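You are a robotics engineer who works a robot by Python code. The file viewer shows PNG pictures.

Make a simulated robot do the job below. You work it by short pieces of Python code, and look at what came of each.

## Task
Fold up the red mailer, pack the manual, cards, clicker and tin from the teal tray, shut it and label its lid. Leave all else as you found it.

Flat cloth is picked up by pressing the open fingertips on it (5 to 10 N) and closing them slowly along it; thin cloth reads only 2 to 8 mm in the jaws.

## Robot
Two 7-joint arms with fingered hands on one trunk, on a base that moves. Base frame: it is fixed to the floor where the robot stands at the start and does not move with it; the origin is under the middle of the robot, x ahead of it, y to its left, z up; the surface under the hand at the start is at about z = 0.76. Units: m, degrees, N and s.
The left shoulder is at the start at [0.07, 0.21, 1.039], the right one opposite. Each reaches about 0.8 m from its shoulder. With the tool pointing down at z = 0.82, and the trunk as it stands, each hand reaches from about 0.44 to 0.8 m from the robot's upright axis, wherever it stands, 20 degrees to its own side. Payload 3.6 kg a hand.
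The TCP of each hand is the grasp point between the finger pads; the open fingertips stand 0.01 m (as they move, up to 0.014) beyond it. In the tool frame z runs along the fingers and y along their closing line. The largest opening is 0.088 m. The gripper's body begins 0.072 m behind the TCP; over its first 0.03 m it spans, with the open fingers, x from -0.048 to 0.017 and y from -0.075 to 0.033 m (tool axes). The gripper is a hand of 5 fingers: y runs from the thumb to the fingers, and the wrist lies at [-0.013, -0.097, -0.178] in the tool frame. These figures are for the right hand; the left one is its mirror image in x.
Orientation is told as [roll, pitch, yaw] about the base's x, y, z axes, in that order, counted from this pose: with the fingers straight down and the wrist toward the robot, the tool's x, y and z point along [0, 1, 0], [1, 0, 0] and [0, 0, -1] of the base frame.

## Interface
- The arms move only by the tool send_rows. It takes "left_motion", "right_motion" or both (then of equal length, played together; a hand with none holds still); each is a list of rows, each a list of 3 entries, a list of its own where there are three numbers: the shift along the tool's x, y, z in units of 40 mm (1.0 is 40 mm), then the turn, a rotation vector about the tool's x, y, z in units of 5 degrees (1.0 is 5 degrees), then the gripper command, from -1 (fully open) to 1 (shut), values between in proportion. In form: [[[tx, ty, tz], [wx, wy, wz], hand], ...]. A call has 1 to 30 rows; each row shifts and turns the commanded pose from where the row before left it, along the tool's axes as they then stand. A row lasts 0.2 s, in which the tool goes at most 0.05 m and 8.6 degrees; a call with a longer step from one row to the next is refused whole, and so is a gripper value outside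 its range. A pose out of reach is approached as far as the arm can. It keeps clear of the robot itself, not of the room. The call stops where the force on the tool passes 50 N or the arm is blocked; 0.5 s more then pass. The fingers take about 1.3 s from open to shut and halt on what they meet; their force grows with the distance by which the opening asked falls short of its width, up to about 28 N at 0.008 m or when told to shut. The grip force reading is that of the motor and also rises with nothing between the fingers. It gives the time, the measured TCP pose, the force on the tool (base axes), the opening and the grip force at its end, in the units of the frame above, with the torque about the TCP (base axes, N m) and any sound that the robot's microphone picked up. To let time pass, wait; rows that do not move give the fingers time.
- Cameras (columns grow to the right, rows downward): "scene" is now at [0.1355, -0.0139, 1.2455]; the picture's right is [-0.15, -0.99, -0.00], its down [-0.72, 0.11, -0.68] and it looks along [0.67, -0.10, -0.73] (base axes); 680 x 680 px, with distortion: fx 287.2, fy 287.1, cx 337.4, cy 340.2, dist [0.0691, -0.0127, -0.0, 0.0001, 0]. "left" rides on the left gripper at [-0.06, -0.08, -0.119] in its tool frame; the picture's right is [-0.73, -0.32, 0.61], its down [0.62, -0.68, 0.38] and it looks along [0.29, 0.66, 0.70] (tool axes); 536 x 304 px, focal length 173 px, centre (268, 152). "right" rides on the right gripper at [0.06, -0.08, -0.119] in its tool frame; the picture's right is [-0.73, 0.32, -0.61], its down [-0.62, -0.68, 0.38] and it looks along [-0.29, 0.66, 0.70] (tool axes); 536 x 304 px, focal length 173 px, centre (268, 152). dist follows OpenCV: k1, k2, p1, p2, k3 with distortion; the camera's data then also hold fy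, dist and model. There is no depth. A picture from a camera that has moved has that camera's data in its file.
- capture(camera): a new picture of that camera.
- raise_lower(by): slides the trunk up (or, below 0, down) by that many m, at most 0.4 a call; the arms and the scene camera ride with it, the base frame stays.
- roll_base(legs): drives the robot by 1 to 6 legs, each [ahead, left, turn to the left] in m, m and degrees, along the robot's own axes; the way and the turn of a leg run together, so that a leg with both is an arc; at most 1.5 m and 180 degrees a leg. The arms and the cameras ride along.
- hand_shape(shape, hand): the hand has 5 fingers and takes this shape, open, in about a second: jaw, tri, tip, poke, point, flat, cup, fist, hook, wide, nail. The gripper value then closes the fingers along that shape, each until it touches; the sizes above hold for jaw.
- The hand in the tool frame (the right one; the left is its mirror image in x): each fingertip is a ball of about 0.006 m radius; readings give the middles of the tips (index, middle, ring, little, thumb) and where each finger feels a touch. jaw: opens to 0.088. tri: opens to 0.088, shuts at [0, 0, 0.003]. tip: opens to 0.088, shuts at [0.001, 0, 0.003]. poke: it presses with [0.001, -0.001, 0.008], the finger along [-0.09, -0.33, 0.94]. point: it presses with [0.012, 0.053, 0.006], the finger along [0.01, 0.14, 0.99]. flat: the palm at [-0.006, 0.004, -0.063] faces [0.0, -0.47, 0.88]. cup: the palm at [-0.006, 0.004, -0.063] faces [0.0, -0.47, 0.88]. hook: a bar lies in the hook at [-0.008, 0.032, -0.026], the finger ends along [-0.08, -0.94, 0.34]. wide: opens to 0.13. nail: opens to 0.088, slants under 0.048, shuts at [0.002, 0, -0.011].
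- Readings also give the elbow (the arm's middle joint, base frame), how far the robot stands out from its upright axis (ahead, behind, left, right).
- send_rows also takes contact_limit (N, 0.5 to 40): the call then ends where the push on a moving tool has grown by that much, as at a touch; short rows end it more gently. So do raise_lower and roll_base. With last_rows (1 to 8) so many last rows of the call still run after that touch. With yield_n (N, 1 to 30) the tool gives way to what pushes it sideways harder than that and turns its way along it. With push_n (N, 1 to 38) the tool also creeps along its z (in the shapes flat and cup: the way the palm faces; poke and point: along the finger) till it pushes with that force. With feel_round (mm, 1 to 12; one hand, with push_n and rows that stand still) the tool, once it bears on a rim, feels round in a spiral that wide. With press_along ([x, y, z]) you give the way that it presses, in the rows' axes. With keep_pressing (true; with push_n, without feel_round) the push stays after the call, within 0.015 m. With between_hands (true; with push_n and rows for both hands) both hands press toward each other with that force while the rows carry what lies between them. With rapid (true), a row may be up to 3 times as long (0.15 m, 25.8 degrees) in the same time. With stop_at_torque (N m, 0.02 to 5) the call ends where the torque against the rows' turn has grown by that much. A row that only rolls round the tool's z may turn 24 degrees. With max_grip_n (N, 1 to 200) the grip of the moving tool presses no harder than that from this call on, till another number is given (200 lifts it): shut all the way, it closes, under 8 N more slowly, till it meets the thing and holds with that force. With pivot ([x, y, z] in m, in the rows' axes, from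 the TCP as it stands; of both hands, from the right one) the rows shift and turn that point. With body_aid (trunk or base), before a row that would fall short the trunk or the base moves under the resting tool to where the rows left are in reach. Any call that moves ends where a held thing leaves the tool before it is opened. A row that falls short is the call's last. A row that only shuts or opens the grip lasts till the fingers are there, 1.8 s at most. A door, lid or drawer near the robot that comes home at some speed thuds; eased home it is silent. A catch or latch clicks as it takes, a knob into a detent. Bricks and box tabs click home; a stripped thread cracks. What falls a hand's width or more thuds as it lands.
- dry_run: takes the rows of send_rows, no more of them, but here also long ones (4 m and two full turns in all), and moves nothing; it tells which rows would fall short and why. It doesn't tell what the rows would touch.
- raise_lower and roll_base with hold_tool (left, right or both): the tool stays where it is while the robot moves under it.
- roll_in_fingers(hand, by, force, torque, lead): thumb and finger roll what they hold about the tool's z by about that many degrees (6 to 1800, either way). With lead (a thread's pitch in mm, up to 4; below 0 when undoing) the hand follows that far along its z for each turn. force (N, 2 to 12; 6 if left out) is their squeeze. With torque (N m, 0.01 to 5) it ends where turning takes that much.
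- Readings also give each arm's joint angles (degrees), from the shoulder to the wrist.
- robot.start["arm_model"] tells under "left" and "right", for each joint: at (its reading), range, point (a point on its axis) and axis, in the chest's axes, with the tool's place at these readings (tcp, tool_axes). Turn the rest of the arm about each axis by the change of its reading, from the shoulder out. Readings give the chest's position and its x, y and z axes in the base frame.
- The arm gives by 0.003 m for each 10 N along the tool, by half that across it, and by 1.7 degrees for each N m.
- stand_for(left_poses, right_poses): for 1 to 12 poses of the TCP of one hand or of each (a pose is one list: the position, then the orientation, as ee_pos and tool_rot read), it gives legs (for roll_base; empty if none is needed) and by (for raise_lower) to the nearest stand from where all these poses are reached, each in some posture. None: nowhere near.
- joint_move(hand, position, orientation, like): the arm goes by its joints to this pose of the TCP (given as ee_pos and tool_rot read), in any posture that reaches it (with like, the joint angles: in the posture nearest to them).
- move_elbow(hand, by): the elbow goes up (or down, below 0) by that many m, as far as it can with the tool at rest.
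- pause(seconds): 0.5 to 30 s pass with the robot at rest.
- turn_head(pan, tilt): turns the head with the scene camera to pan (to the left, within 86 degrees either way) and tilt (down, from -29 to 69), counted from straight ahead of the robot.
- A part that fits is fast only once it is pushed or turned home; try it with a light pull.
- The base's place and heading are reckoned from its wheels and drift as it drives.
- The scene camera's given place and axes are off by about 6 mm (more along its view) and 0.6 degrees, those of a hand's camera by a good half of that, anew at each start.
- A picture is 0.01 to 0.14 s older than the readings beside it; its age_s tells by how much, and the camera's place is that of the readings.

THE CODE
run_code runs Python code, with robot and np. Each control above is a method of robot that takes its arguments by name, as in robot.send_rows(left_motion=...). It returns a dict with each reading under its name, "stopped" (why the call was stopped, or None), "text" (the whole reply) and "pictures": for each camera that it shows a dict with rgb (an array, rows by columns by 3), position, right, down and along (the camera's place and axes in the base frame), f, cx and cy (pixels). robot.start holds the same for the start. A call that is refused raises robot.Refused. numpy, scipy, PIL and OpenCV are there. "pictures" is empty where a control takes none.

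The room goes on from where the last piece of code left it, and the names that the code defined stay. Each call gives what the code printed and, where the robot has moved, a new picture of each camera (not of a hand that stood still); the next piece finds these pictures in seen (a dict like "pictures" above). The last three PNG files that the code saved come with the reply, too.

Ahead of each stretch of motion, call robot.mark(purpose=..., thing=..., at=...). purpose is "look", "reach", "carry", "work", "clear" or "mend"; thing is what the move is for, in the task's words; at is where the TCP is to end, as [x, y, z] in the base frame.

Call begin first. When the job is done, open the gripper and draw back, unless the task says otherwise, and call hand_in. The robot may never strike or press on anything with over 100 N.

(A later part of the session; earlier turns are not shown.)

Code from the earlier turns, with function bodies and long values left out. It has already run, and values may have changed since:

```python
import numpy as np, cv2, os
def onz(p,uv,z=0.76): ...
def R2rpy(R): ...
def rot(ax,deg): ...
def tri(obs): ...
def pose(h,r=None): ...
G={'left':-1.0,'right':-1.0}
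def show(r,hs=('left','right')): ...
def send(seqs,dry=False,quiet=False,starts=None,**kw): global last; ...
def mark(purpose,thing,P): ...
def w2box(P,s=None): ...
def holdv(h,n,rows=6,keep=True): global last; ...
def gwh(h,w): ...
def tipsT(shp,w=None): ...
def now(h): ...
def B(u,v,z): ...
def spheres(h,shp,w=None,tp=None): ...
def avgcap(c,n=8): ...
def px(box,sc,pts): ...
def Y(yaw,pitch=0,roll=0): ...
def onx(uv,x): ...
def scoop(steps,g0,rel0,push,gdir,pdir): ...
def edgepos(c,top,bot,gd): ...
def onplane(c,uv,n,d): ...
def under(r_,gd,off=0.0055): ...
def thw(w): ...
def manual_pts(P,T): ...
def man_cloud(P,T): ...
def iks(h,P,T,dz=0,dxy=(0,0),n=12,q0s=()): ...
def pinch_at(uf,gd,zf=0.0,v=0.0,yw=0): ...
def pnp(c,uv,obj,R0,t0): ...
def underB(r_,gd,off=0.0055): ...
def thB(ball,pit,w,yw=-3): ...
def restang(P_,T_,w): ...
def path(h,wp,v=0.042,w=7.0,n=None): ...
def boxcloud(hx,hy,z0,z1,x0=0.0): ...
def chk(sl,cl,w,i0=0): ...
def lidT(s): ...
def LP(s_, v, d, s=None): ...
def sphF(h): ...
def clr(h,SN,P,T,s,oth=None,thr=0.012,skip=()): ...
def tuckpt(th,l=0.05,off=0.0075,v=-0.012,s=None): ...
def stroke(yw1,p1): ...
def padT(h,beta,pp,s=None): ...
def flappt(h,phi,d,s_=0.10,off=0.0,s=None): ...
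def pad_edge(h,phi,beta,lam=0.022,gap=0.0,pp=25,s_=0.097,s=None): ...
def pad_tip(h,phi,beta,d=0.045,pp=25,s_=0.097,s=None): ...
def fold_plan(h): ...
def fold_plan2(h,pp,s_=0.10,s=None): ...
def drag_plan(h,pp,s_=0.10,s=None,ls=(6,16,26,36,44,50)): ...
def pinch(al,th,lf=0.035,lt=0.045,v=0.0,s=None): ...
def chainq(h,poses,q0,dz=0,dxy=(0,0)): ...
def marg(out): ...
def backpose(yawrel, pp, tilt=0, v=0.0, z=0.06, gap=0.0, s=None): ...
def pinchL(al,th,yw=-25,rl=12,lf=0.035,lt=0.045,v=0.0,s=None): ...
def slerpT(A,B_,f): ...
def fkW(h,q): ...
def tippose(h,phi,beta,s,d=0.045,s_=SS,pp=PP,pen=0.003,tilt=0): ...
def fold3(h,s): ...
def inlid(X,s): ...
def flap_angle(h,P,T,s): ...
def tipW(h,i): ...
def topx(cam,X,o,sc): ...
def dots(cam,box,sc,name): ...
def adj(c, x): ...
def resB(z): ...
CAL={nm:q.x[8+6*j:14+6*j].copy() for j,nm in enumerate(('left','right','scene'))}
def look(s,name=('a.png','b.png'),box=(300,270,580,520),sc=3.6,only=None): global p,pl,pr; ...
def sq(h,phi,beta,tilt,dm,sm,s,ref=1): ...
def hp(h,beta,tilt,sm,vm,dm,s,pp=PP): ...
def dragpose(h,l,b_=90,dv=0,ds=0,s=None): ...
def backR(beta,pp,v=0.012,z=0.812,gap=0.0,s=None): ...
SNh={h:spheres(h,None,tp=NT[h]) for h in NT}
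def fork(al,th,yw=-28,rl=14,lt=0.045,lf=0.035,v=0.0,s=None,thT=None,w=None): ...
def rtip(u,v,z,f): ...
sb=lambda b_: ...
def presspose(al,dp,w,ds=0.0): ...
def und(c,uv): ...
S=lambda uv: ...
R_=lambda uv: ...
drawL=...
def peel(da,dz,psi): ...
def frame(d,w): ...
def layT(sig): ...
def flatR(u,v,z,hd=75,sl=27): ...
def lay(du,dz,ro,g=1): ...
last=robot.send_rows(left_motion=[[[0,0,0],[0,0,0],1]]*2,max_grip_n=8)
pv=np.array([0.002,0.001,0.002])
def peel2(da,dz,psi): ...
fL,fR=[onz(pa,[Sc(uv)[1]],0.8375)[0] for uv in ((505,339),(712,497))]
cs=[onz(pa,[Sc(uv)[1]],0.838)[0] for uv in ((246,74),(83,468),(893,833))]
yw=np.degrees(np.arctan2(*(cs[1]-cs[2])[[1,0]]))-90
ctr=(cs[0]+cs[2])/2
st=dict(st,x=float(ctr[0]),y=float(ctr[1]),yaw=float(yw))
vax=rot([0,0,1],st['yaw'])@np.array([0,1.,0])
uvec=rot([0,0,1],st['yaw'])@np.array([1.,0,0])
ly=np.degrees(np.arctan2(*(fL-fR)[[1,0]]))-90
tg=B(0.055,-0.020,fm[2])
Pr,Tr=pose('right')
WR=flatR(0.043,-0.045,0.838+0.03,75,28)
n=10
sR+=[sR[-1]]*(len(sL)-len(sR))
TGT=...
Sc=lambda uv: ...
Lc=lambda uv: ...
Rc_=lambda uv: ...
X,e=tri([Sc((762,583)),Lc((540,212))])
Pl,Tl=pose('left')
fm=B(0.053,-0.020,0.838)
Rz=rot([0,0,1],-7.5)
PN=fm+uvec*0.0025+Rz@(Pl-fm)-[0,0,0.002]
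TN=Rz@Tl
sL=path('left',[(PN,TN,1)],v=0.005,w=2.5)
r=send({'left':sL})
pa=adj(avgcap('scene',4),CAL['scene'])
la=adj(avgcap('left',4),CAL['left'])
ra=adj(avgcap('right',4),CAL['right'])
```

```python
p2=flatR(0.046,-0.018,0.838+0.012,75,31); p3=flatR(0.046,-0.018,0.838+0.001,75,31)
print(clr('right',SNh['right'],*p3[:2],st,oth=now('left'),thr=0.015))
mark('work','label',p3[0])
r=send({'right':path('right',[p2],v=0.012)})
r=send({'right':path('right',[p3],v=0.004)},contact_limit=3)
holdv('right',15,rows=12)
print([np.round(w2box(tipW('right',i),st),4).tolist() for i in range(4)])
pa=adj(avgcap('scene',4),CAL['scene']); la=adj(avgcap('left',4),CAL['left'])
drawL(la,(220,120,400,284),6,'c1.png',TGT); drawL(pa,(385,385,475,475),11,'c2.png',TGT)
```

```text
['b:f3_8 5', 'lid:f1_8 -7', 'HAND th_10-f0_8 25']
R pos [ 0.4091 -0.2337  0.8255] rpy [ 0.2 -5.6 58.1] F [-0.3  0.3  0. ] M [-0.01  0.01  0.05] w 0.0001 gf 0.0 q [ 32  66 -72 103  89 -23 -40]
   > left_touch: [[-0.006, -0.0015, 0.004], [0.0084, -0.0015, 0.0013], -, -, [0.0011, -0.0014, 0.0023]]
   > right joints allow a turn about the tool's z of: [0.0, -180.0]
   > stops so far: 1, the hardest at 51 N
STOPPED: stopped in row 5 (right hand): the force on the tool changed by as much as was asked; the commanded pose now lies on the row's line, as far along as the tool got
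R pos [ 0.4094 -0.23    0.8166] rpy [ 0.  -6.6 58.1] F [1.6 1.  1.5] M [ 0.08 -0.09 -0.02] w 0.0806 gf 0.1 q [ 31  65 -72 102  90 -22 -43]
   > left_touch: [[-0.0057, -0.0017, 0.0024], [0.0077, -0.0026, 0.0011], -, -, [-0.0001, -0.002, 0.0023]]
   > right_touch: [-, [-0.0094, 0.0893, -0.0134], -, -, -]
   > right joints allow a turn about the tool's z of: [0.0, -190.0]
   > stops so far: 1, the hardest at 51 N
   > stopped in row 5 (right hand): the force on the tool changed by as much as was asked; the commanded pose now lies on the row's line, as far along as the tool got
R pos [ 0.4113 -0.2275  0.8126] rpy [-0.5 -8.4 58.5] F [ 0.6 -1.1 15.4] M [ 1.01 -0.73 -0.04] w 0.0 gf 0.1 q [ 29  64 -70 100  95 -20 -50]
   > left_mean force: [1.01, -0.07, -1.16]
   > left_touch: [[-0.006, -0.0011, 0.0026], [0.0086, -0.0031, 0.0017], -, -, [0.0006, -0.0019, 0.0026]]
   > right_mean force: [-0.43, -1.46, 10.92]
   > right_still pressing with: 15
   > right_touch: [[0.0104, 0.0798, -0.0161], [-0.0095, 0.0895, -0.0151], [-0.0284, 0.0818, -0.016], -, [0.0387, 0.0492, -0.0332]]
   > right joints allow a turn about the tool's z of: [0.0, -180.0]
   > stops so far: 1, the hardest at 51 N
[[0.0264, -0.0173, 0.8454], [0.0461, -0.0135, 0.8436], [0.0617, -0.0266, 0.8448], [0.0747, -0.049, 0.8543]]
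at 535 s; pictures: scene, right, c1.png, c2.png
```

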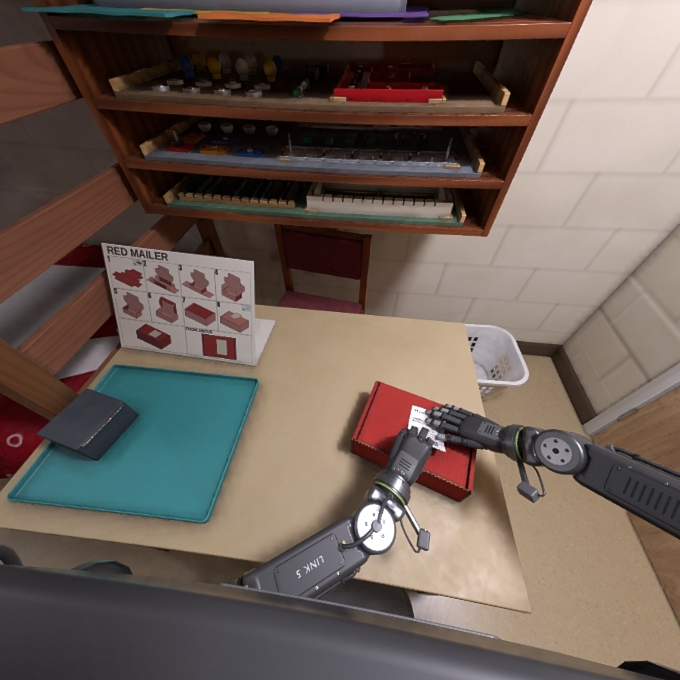

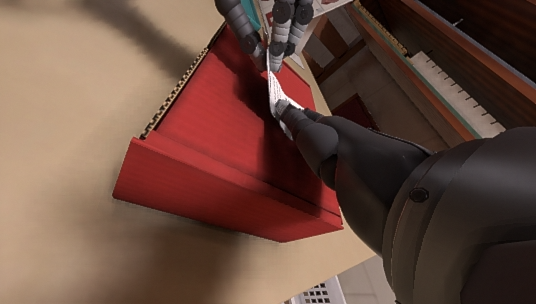

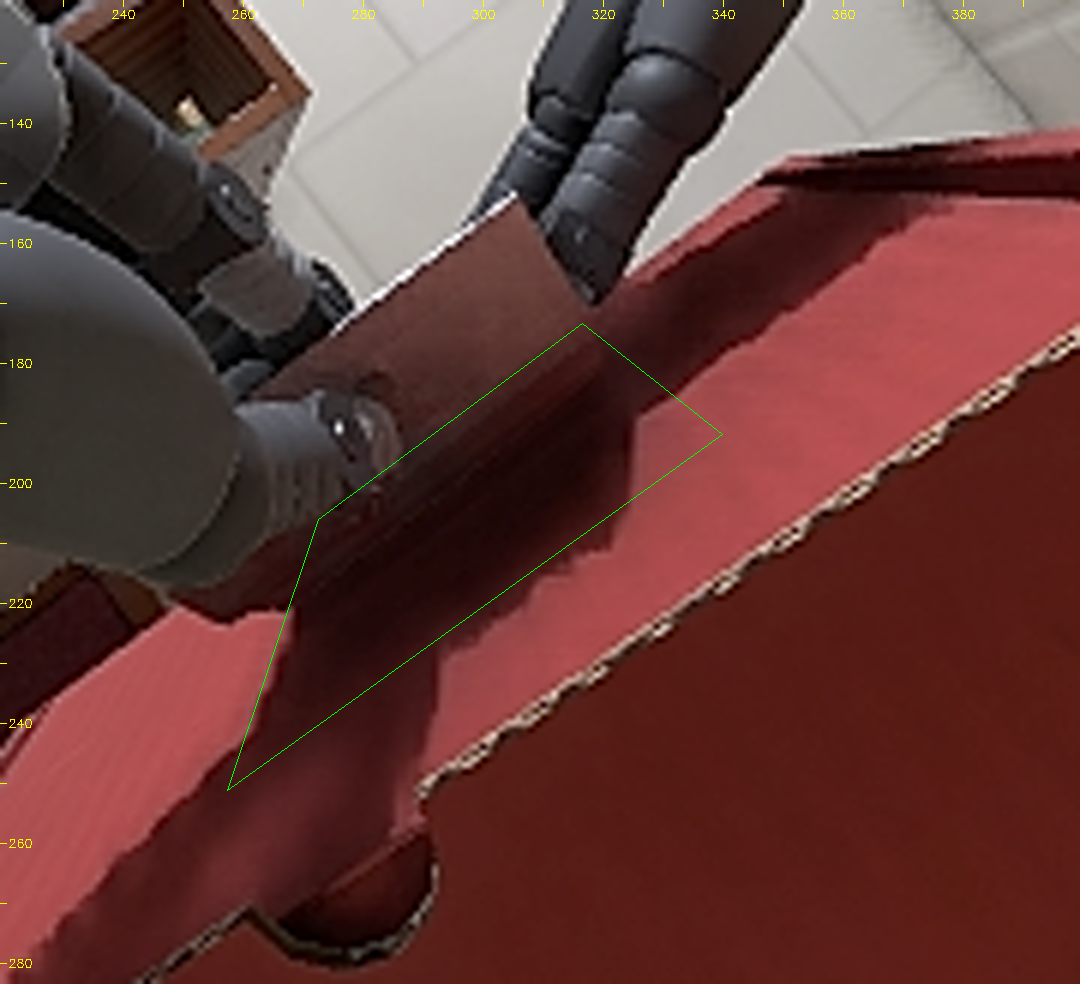

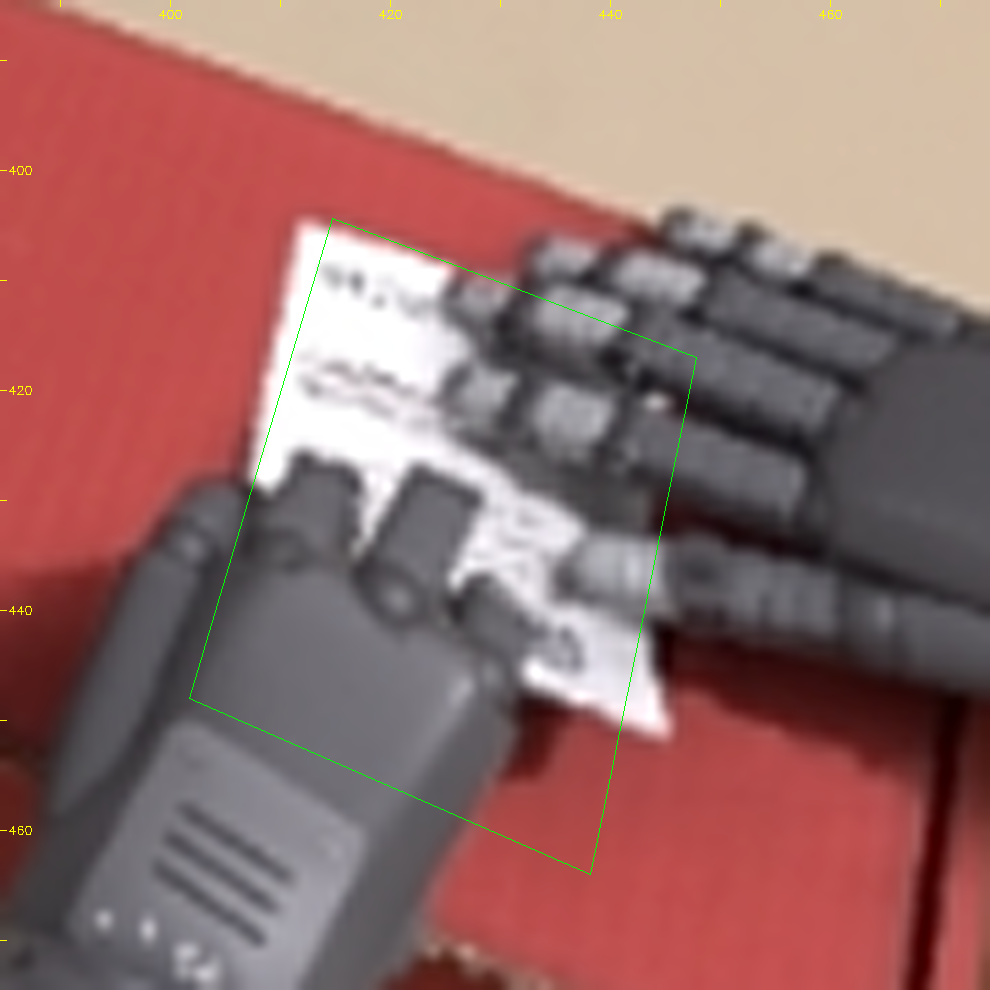

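```python
print(st, G)
print(pose('left'), pose('right'))
```

```text
{'x': 0.4232422274682906, 'y': -0.1322733254841195, 'yaw': -16.62081580808656, 'b': 90, 'f': 90, 'efR': 90, 'ebR': 90, 'ebL': 90, 'efL': 90, 'lid': 90, 'sR': 90, 'iR': 180, 'sL': 90, 'iL': 180, 'tuck': 90, 'dL': 88, 'dR': 88} {'left': 1.0, 'right': -1.0}
(array([ 0.3848, -0.1416,  0.8722]), array([[ 0.4713,  0.5551,  0.6853],
       [ 0.8817, -0.2756, -0.3831],
       [-0.0238,  0.7848, -0.6193]])) (array([ 0.4113, -0.2275,  0.8126]), array([[-0.8519,  0.5169,  0.0838],
       [ 0.5236,  0.8435,  0.12  ],
       [-0.0086,  0.1461, -0.9892]]))
at 535 s; pictures: none, as the robot has not moved
```

```python
pa=adj(avgcap('scene',6),CAL['scene']); pl=adj(avgcap('left',4),CAL['left']); pr=adj(avgcap('right',4),CAL['right'])
drawL(pa,(340,340,520,520),5,'c2.png',TGT)
drawL(pl,(120,60,480,304),3,'c3.png',TGT)
drawL(pr,(100,0,420,220),3,'c4.png',TGT)
print(last['text'])
print(TGT)
```

```text
t: 535.4
left_ee_pos: [0.437, -0.353, 0.8722]
left_tool_rot: [-2.2, -51.7, -18.9]
left_force: [0.7, -0.2, -1.0]
left_mean force: [1.01, -0.07, -1.16]
left_torque: [-0.02, -0.01, -0.01]
left_width: 0.0
left_grasp_force: 8.4
left_shape: jaw
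left_fingertips: [[-0.005, 0.0033, 0.0038], [0.0083, 0.0009, 0.0018], [0.0234, -0.0027, -0.001], [0.0346, -0.0005, -0.0099], [0.0003, -0.0069, 0.0023]]
left_touch: [[-0.006, -0.0011, 0.0026], [0.0086, -0.0031, 0.0017], -, -, [0.0006, -0.0019, 0.0026]]
left_joint angles: [-5.4, 4.0, -56.0, 91.6, -98.7, -28.3, 99.3]
left_elbow: [0.0655, -0.0516, 0.9566]
right_ee_pos: [0.4745, -0.4347, 0.8126]
right_tool_rot: [-0.5, -8.4, 66.0]
right_force: [0.7, -1.0, 15.4]
right_mean force: [-0.43, -1.46, 10.92]
right_still pressing with: 15
right_torque: [1.1, -0.59, -0.04]
right_width: 0.0
right_grasp_force: 0.1
right_shape: flat
right_fingertips: [[0.0095, 0.0815, -0.0212], [-0.0086, 0.0899, -0.018], [-0.027, 0.0815, -0.0203], [-0.0455, 0.0647, -0.0322], [0.0333, 0.0479, -0.0391]]
right_touch: [[0.0104, 0.0798, -0.0161], [-0.0095, 0.0895, -0.0151], [-0.0284, 0.0818, -0.016], -, [0.0387, 0.0492, -0.0332]]
right_joint angles: [29.3, 64.3, -70.3, 100.2, 95.3, -20.1, -49.8]
right_elbow: [0.2543, -0.7118, 1.1319]
right joints allow a turn about the tool's z of: [0.0, -180.0]
trunk travel left (down, up): [-0.802, 0.138]
robot x, y, heading: [0.0371, -0.2627, 7.5]
stands out: [0.491, 0.267, 0.278, 0.546]
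chest position: [0.0334, -0.2654, 1.2652]
chest axes: [[0.9913, 0.1319, -0.0001], [-0.1319, 0.9913, 0.001], [0.0003, -0.001, 1.0]]
head pan, tilt: [7.9, 50.1]
stops so far: 1, the hardest at 51 N
[[ 0.4821 -0.131   0.838 ]
 [ 0.4603 -0.2039  0.838 ]
 [ 0.353  -0.1718  0.838 ]
 [ 0.3747 -0.099   0.838 ]]
at 535 s; pictures: c2.png, c3.png, c4.png
```

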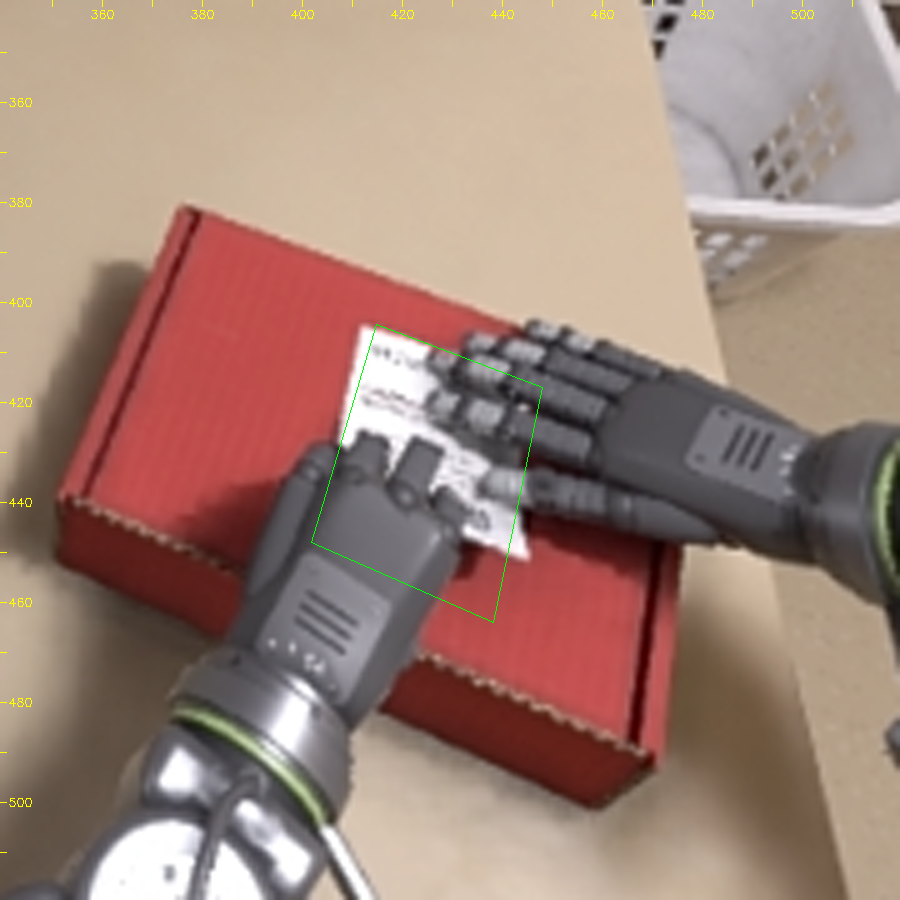

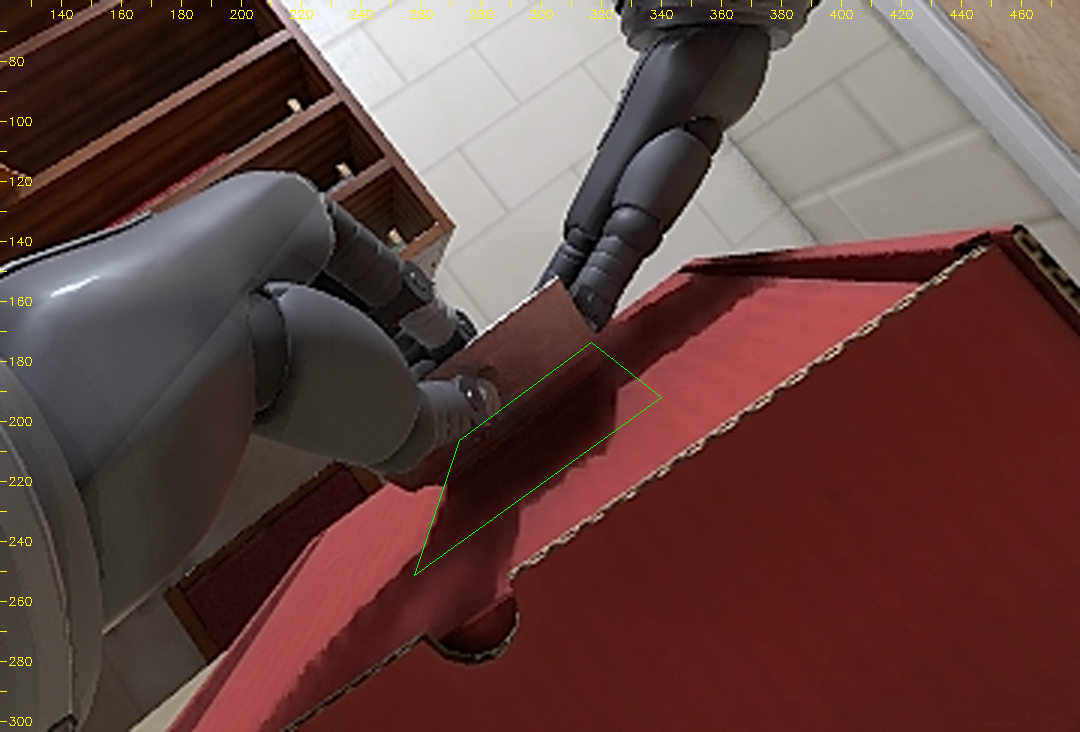

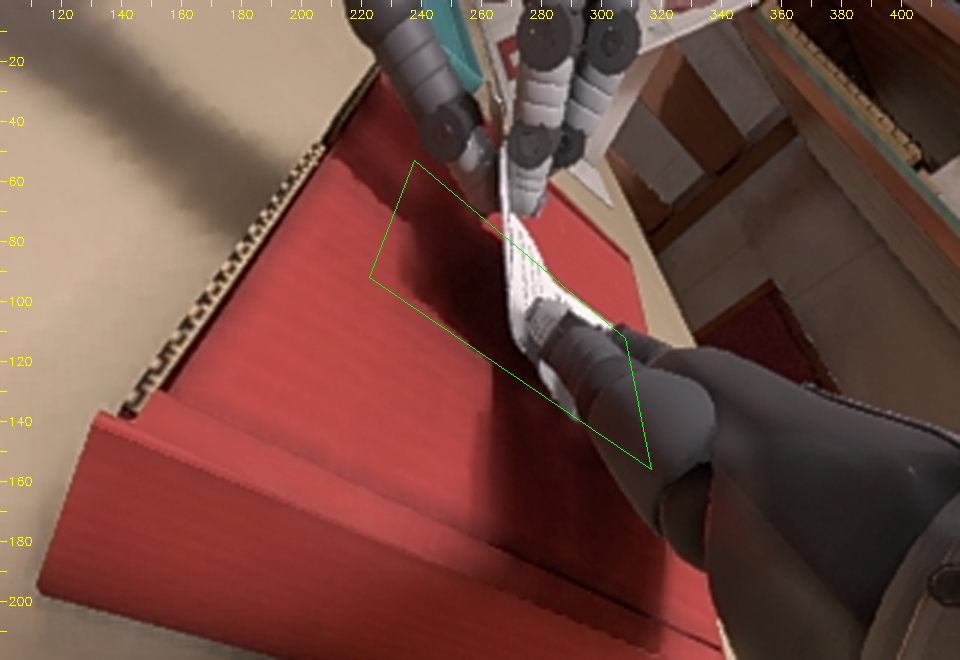

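```python
P,T=pose('left')
for w in (0.024,0.03):
    SN=SNh('left','jaw',w) if True else None
    print(w,clr('left',SN,P,T,st,thr=0.02))
    print(w,clr('left',SN,P-0.035*uvec+[0,0,0.004],T,st,thr=0.02))
print(uvec,vax)
```

```text
Traceback (most recent call last):
  File "code273", line 4, in <module>
    SN=SNh('left','jaw',w) if True else None
       ~~~^^^^^^^^^^^^^^^^
TypeError: 'dict' object is not callable
at 535 s; pictures: none, as the robot has not moved
```

```python
P,T=pose('left')
for w in (0.024,0.03):
    SN=spheres('left','jaw',w)
    print(w,clr('left',SN,P,T,st,thr=0.025))
    print(w,clr('left',SN,P-0.035*uvec+[0,0,0.004],T,st,thr=0.025))
    print(np.round([w2box(P+T@t) for t in tipsT('jaw',w)*[-1,1,1]],4))
print(uvec,vax)
```

```text
0.024 ['f:th_6 16', 'lid:th_9 10', 'tuck:th_7 14']
0.024 ['f:th_10 15', 'lid:th_10 15', 'tuck:th_10 15']
[[-0.0219 -0.0273  0.8846]
 [-0.0191 -0.0136  0.8843]
 [-0.0182  0.0006  0.8855]
 [-0.0224  0.0149  0.8932]
 [-0.0432 -0.0185  0.8565]]
0.03 ['f:th_6 14', 'lid:th_9 8', 'tuck:th_7 12']
0.03 ['f:th_10 12', 'lid:th_10 13', 'tuck:th_10 13']
[[-0.02   -0.0276  0.8869]
 [-0.0172 -0.0139  0.8866]
 [-0.0164  0.0003  0.8878]
 [-0.0206  0.0146  0.8956]
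 [-0.0451 -0.0182  0.8542]]
[ 0.9582 -0.286   0.    ] [0.286  0.9582 0.    ]
at 535 s; pictures: none, as the robot has not moved
```

```python
P,T=pose('left')
mark('clear','label',P-0.035*uvec+[0,0,0.004])
g=gwh('left',0.024)
r=send({'left':[(P,T,g)]*3})
show(r,('right',))
print(r['left_fingertips'],r['left_touch'],r.get('right_still pressing with'))
pa=adj(avgcap('scene',6),CAL['scene']); pl=adj(avgcap('left',4),CAL['left']); pr=adj(avgcap('right',4),CAL['right'])
drawL(pa,(385,385,475,475),11,'c2.png',TGT)
drawL(pl,(220,120,400,284),6,'c3.png',TGT)
drawL(pr,(170,10,330,160),6,'c4.png',TGT)
```

```text
L pos [ 0.3848 -0.1412  0.8732] rpy [ -2.2 -51.9 -26.3] F [-1.2  0.4  0.2] M [ 0.01 -0.01  0.  ] w 0.0239 gf 0.1 q [ -5   4 -56  92 -99 -28  99]
   > left_mean force: [0.74, -0.33, -0.35]
   > right_mean force: [0.3, 0.02, 15.32]
   > right_still pressing with: 15
   > right_touch: [[0.0094, 0.0801, -0.0164], [-0.0094, 0.0895, -0.0144], [-0.0269, 0.0813, -0.0158], -, -]
   > left joints allow a turn about the tool's z of: [20.0, -30.0]
   > stops so far: 1, the hardest at 51 N
R pos [ 0.4114 -0.2272  0.813 ] rpy [-0.6 -8.6 58.3] F [ 0.2  0.3 14.9] M [ 1.   -0.83  0.03] w 0.0 gf 0.0 q [ 29  64 -70 100  95 -20 -50]
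   > left_mean force: [0.74, -0.33, -0.35]
   > right_mean force: [0.3, 0.02, 15.32]
   > right_still pressing with: 15
   > right_touch: [[0.0094, 0.0801, -0.0164], [-0.0094, 0.0895, -0.0144], [-0.0269, 0.0813, -0.0158], -, -]
   > left joints allow a turn about the tool's z of: [20.0, -30.0]
   > stops so far: 1, the hardest at 51 N
Traceback (most recent call last):
  File "code276", line 7, in <module>
    print(r['left_fingertips'],r['left_touch'],r.get('right_still pressing with'))
                               ~^^^^^^^^^^^^^^
KeyError: 'left_touch'
at 539 s; pictures: scene, left
```

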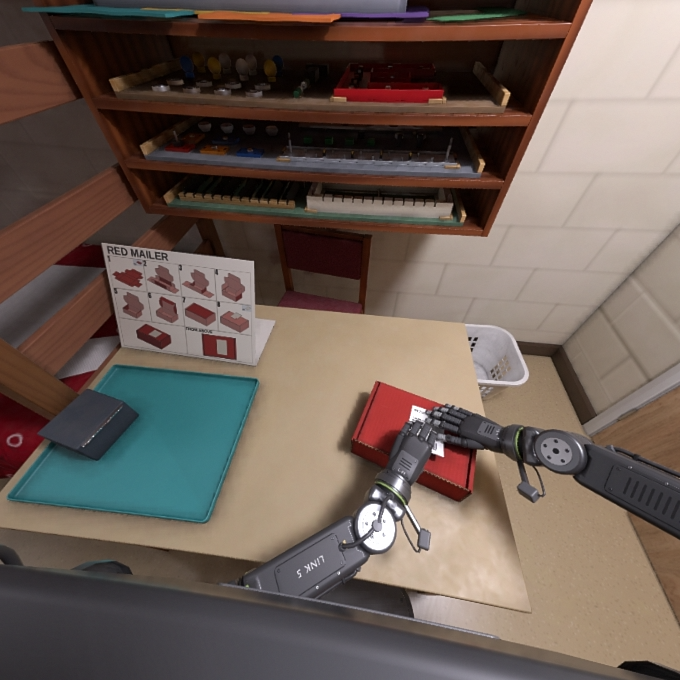

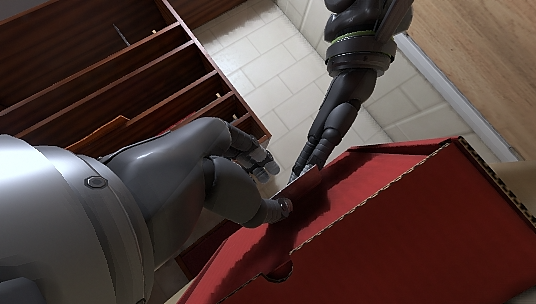

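```python
pa=adj(avgcap('scene',6),CAL['scene']); pl=adj(avgcap('left',4),CAL['left']); pr=adj(avgcap('right',4),CAL['right'])
drawL(pa,(385,385,475,475),11,'c2.png',TGT)
drawL(pl,(220,120,400,284),6,'c3.png',TGT)
drawL(pr,(170,10,330,160),6,'c4.png',TGT)
```

```text
at 539 s; pictures: c2.png, c3.png, c4.png
```

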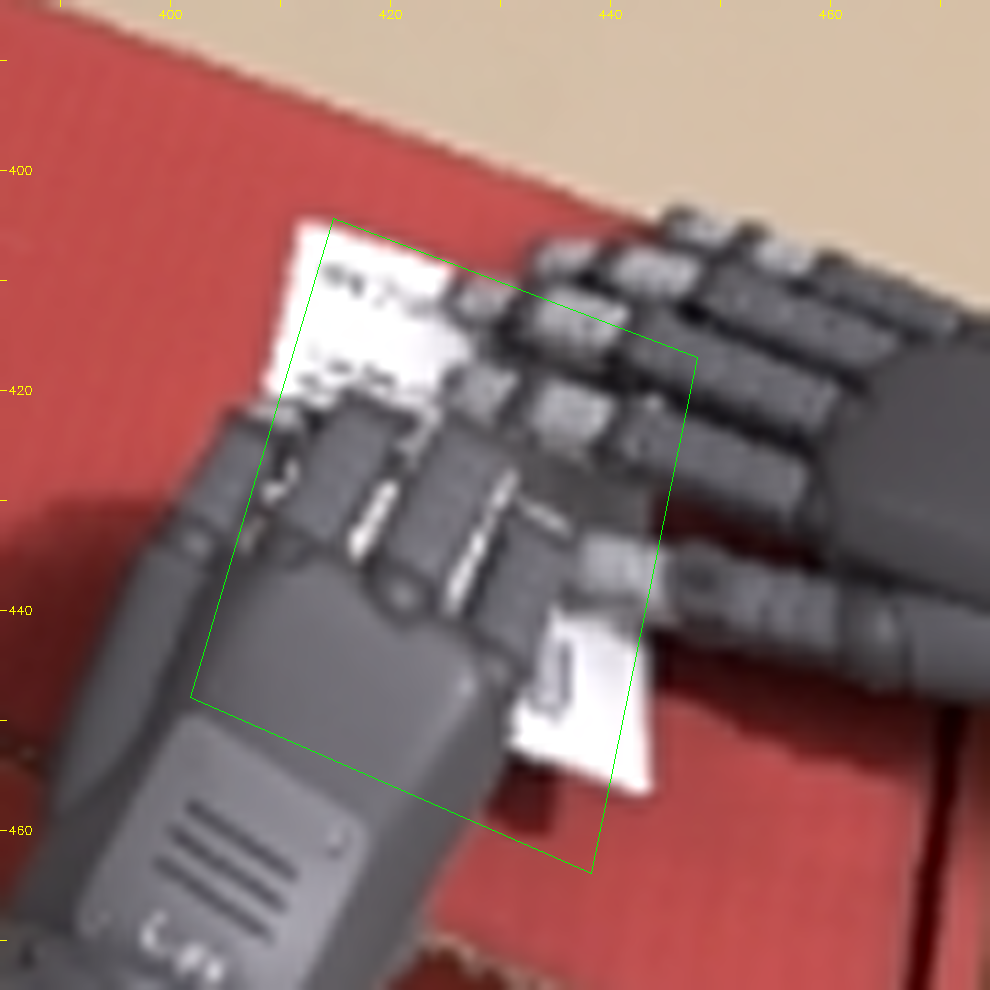

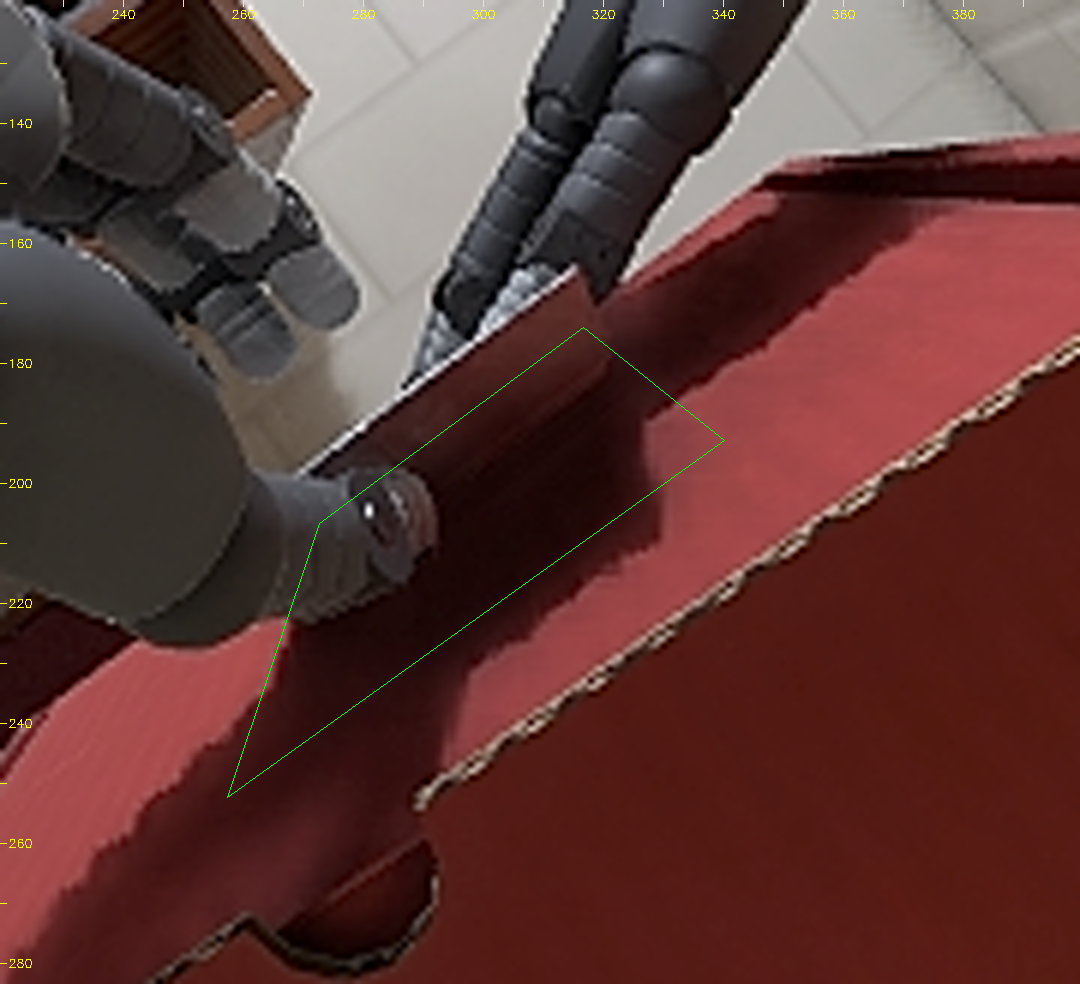

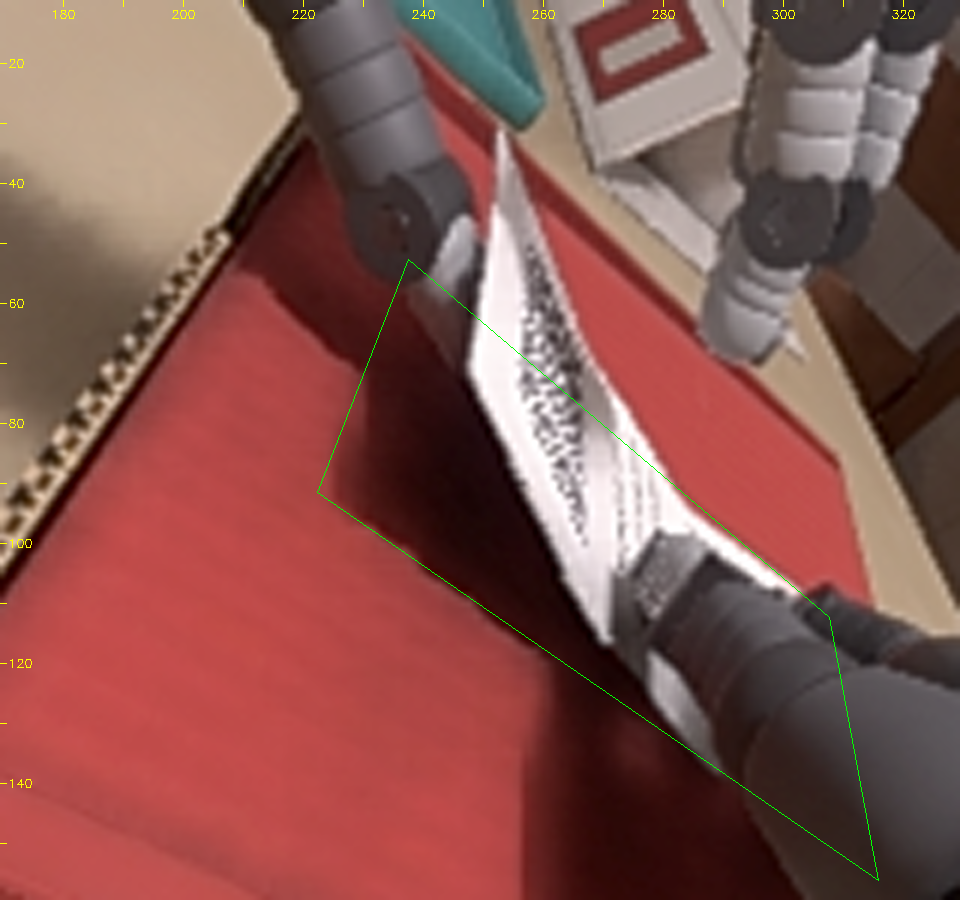

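```python
P,T=pose('left')
g=G['left']
P1=P-0.032*uvec+[0,0,0.002]
s=[(P+(P1-P)*k/4,T,g) for k in range(1,5)]
r=send({'left':s},contact_limit=3.0)
show(r,('right',))
pa=adj(avgcap('scene',6),CAL['scene']); pl=adj(avgcap('left',4),CAL['left']); pr=adj(avgcap('right',4),CAL['right'])
drawL(pa,(385,385,475,475),11,'c2.png',TGT)
drawL(pl,(220,120,400,284),6,'c3.png',TGT)
drawL(pr,(170,10,330,160),6,'c4.png',TGT)
```

```text
L pos [ 0.3522 -0.1317  0.8756] rpy [ -2.2 -51.9 -26.3] F [0.1 0.4 0.1] M [0. 0. 0.] w 0.0239 gf 0.0 q [  -9    7  -58   96 -100  -30   99]
   > right_still pressing with: 15
   > right_touch: [[0.0105, 0.0797, -0.0157], [-0.0088, 0.0897, -0.0142], -, -, -]
   > left joints allow a turn about the tool's z of: [20.0, -40.0]
   > stops so far: 1, the hardest at 51 N
R pos [ 0.4106 -0.2263  0.8121] rpy [-0.6 -8.5 58.3] F [ 1.3  1.1 14.3] M [ 0.94 -0.71  0.04] w 0.0 gf 0.1 q [ 29  64 -70 100  95 -20 -50]
   > right_still pressing with: 15
   > right_touch: [[0.0105, 0.0797, -0.0157], [-0.0088, 0.0897, -0.0142], -, -, -]
   > left joints allow a turn about the tool's z of: [20.0, -40.0]
   > stops so far: 1, the hardest at 51 N
at 540 s; pictures: scene, left, c2.png, c3.png, c4.png
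```

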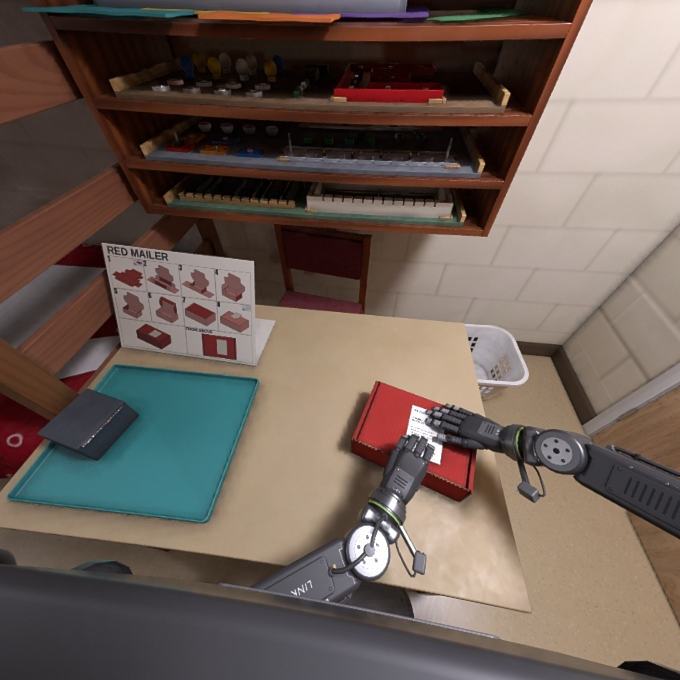

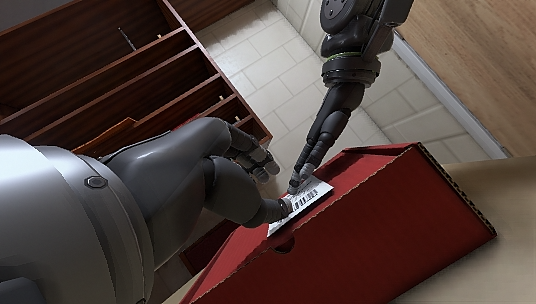

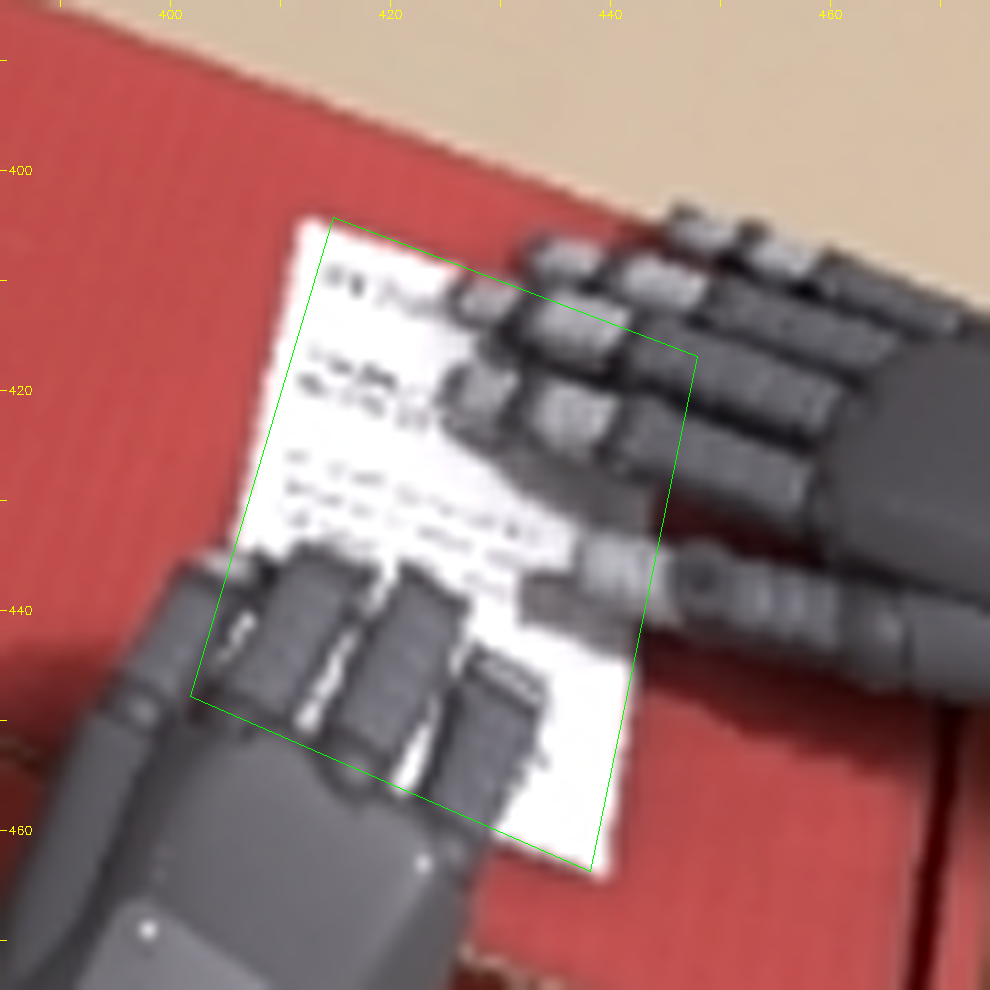

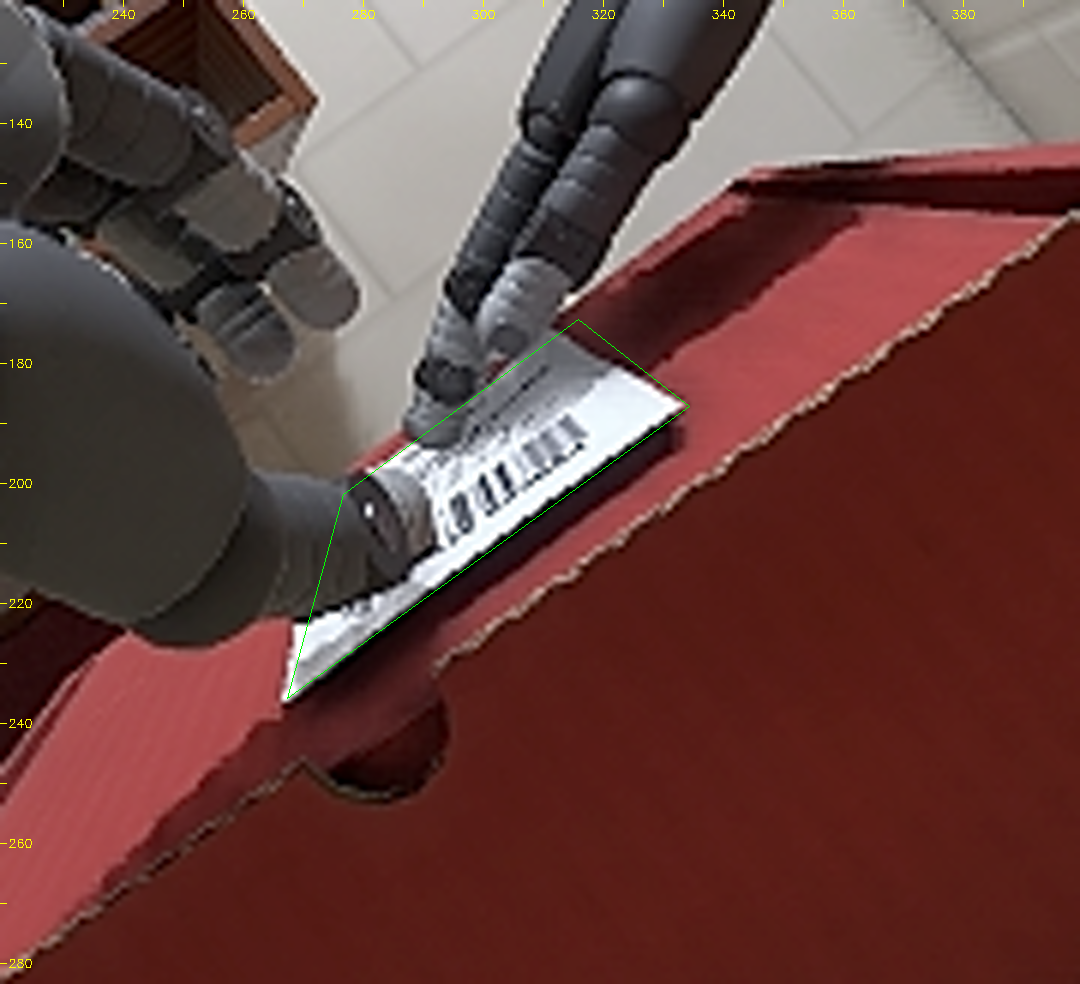

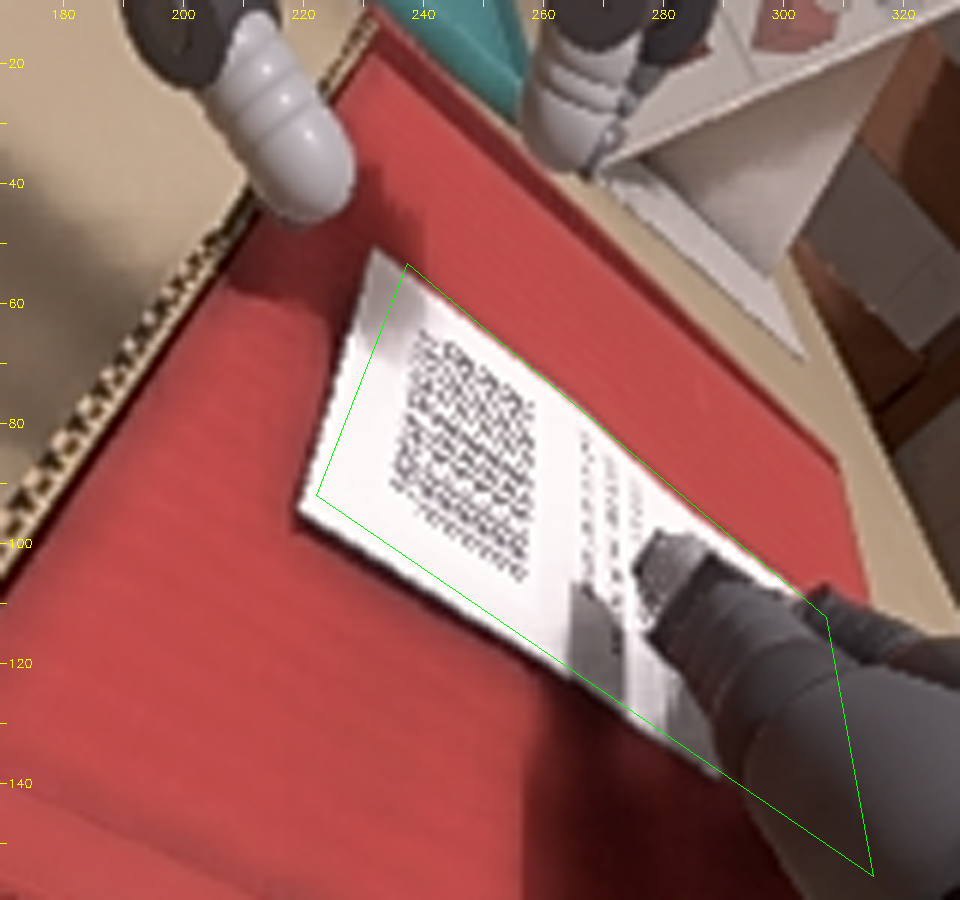

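```python
PL,TL=pose('left'); PR,TR=pose('right')
print('R tips',np.round([w2box(tipW('right',i)) for i in range(5)],4))
tl=np.array(last['left_fingertips'])
SNL=spheres('left','jaw',0.024)
SR=now('right')
def shiftS(S,d):
    X=S[0].copy(); X[:,:3]+=d; return X,S[1]
for dy,pit in ((-10,-50),(-10,-42),(-18,-45),(-25,-42)):
    T=Y(st['yaw']+dy,pit)
    tb=np.array([w2box(B(0,0,0)+T@t) for t in tl])
    lead=tb[:,0].argmax()
    for v0 in (0.0,0.015):
        P=B(-0.0823-0.006-tb[lead,0], v0-tb[0,1], 0.815-tb[1,2])
        print(dy,pit,v0,'lead',lead,np.round(w2box(P),3),np.round(tb[:,0]-tb[lead,0],4),clr('left',SNL,P,T,st,oth=shiftS(SR,-0.094*uvec),thr=0.006))
```

```text
R tips [[ 0.0247 -0.0168  0.8438]
 [ 0.0456 -0.0126  0.8423]
 [ 0.0608 -0.0253  0.8448]
 [ 0.0738 -0.0484  0.854 ]
 [-0.0078 -0.0458  0.8582]]
-10 -50 0.0 lead 1 [-0.104  0.008  0.803] [-0.0027  0.     -0.0004 -0.004  -0.0255] ['f:f2_8 -0', 'lid:f2_6 6', 'tuck:f2_8 5', 'HAND f0_5-f0_8 18']
-10 -50 0.015 lead 1 [-0.104  0.023  0.803] [-0.0027  0.     -0.0004 -0.004  -0.0255] ['f:f2_8 -0', 'lid:f2_6 6', 'tuck:f2_8 5', 'HAND f0_5-f0_8 28']
-10 -42 0.0 lead 1 [-0.105  0.008  0.805] [-0.0027  0.     -0.0001 -0.0026 -0.0292] ['f:f2_6 -2', 'lid:f2_6 3', 'tuck:f2_6 3', 'HAND f0_5-f0_8 14']
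-10 -42 0.015 lead 1 [-0.105  0.023  0.805] [-0.0027  0.     -0.0001 -0.0026 -0.0292] ['f:f2_6 -2', 'lid:f2_6 3', 'tuck:f2_6 3', 'HAND f0_5-f0_8 25']
-18 -45 0.0 lead 2 [-0.107  0.009  0.804] [-0.0063 -0.0017  0.     -0.0009 -0.0299] ['f:f2_6 -2', 'lid:f2_6 4', 'tuck:f2_6 3', 'HAND f0_5-f0_8 19']
-18 -45 0.015 lead 2 [-0.107  0.024  0.804] [-0.0063 -0.0017  0.     -0.0009 -0.0299] ['f:f2_6 -2', 'lid:f2_6 4', 'tuck:f2_6 3', 'HAND f0_5-f0_8 29']
-25 -42 0.0 lead 3 [-0.111  0.011  0.805] [-0.0108 -0.0047 -0.0013  0.     -0.034 ] ['f:f2_6 -1', 'lid:f2_6 4', 'tuck:f2_6 4', 'HAND f0_5-f0_8 21']
-25 -42 0.015 lead 3 [-0.111  0.026  0.805] [-0.0108 -0.0047 -0.0013  0.     -0.034 ] ['f:f2_6 -1', 'lid:f2_6 4', 'tuck:f2_6 4', 'HAND f0_5-f0_8 30']
at 540 s; pictures: none, as the robot has not moved
```

```python
T=Y(st['yaw']-10,-46); g=G['left']
tb=np.array([w2box(B(0,0,0)+T@t) for t in tl]); lead=tb[:,0].argmax()
Pb=B(-0.0823-0.006-tb[lead,0], 0.012-tb[0,1], 0.818-tb[1,2])
print(np.round(w2box(Pb),4), np.round(w2box(PL),4))
wp=[(B(-0.108,0.002,0.866),slerpT(TL,T,0.5),g),(Pb-0.014*uvec+[0,0,0.022],T,g),(Pb-0.008*uvec,T,g)]
s=path('left',wp,v=0.022)
for x in s: print(np.round(w2box(x[0]),3),clr('left',SNL,x[0],x[1],st,oth=now('right'),thr=0.008))
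r=send({'left':s},dry=True)
```

```text
[-0.1044  0.0196  0.8068] [-0.0682 -0.0198  0.8756]
[-0.08  -0.015  0.875] []
[-0.099 -0.006  0.871] []
[-0.109  0.004  0.865] []
[-0.116  0.014  0.848] []
[-0.118  0.02   0.828] []
[-0.115  0.02   0.814] []
[-0.112  0.02   0.807] ['f:f2_6 7']
every row is in reach
left fingertips at the last pose, as now bent (base frame): [[0.379, -0.311, 0.816], [0.384, -0.298, 0.816], [0.387, -0.284, 0.818], [0.385, -0.27, 0.827], [0.357, -0.298, 0.79]]
at 540 s; pictures: scene
```

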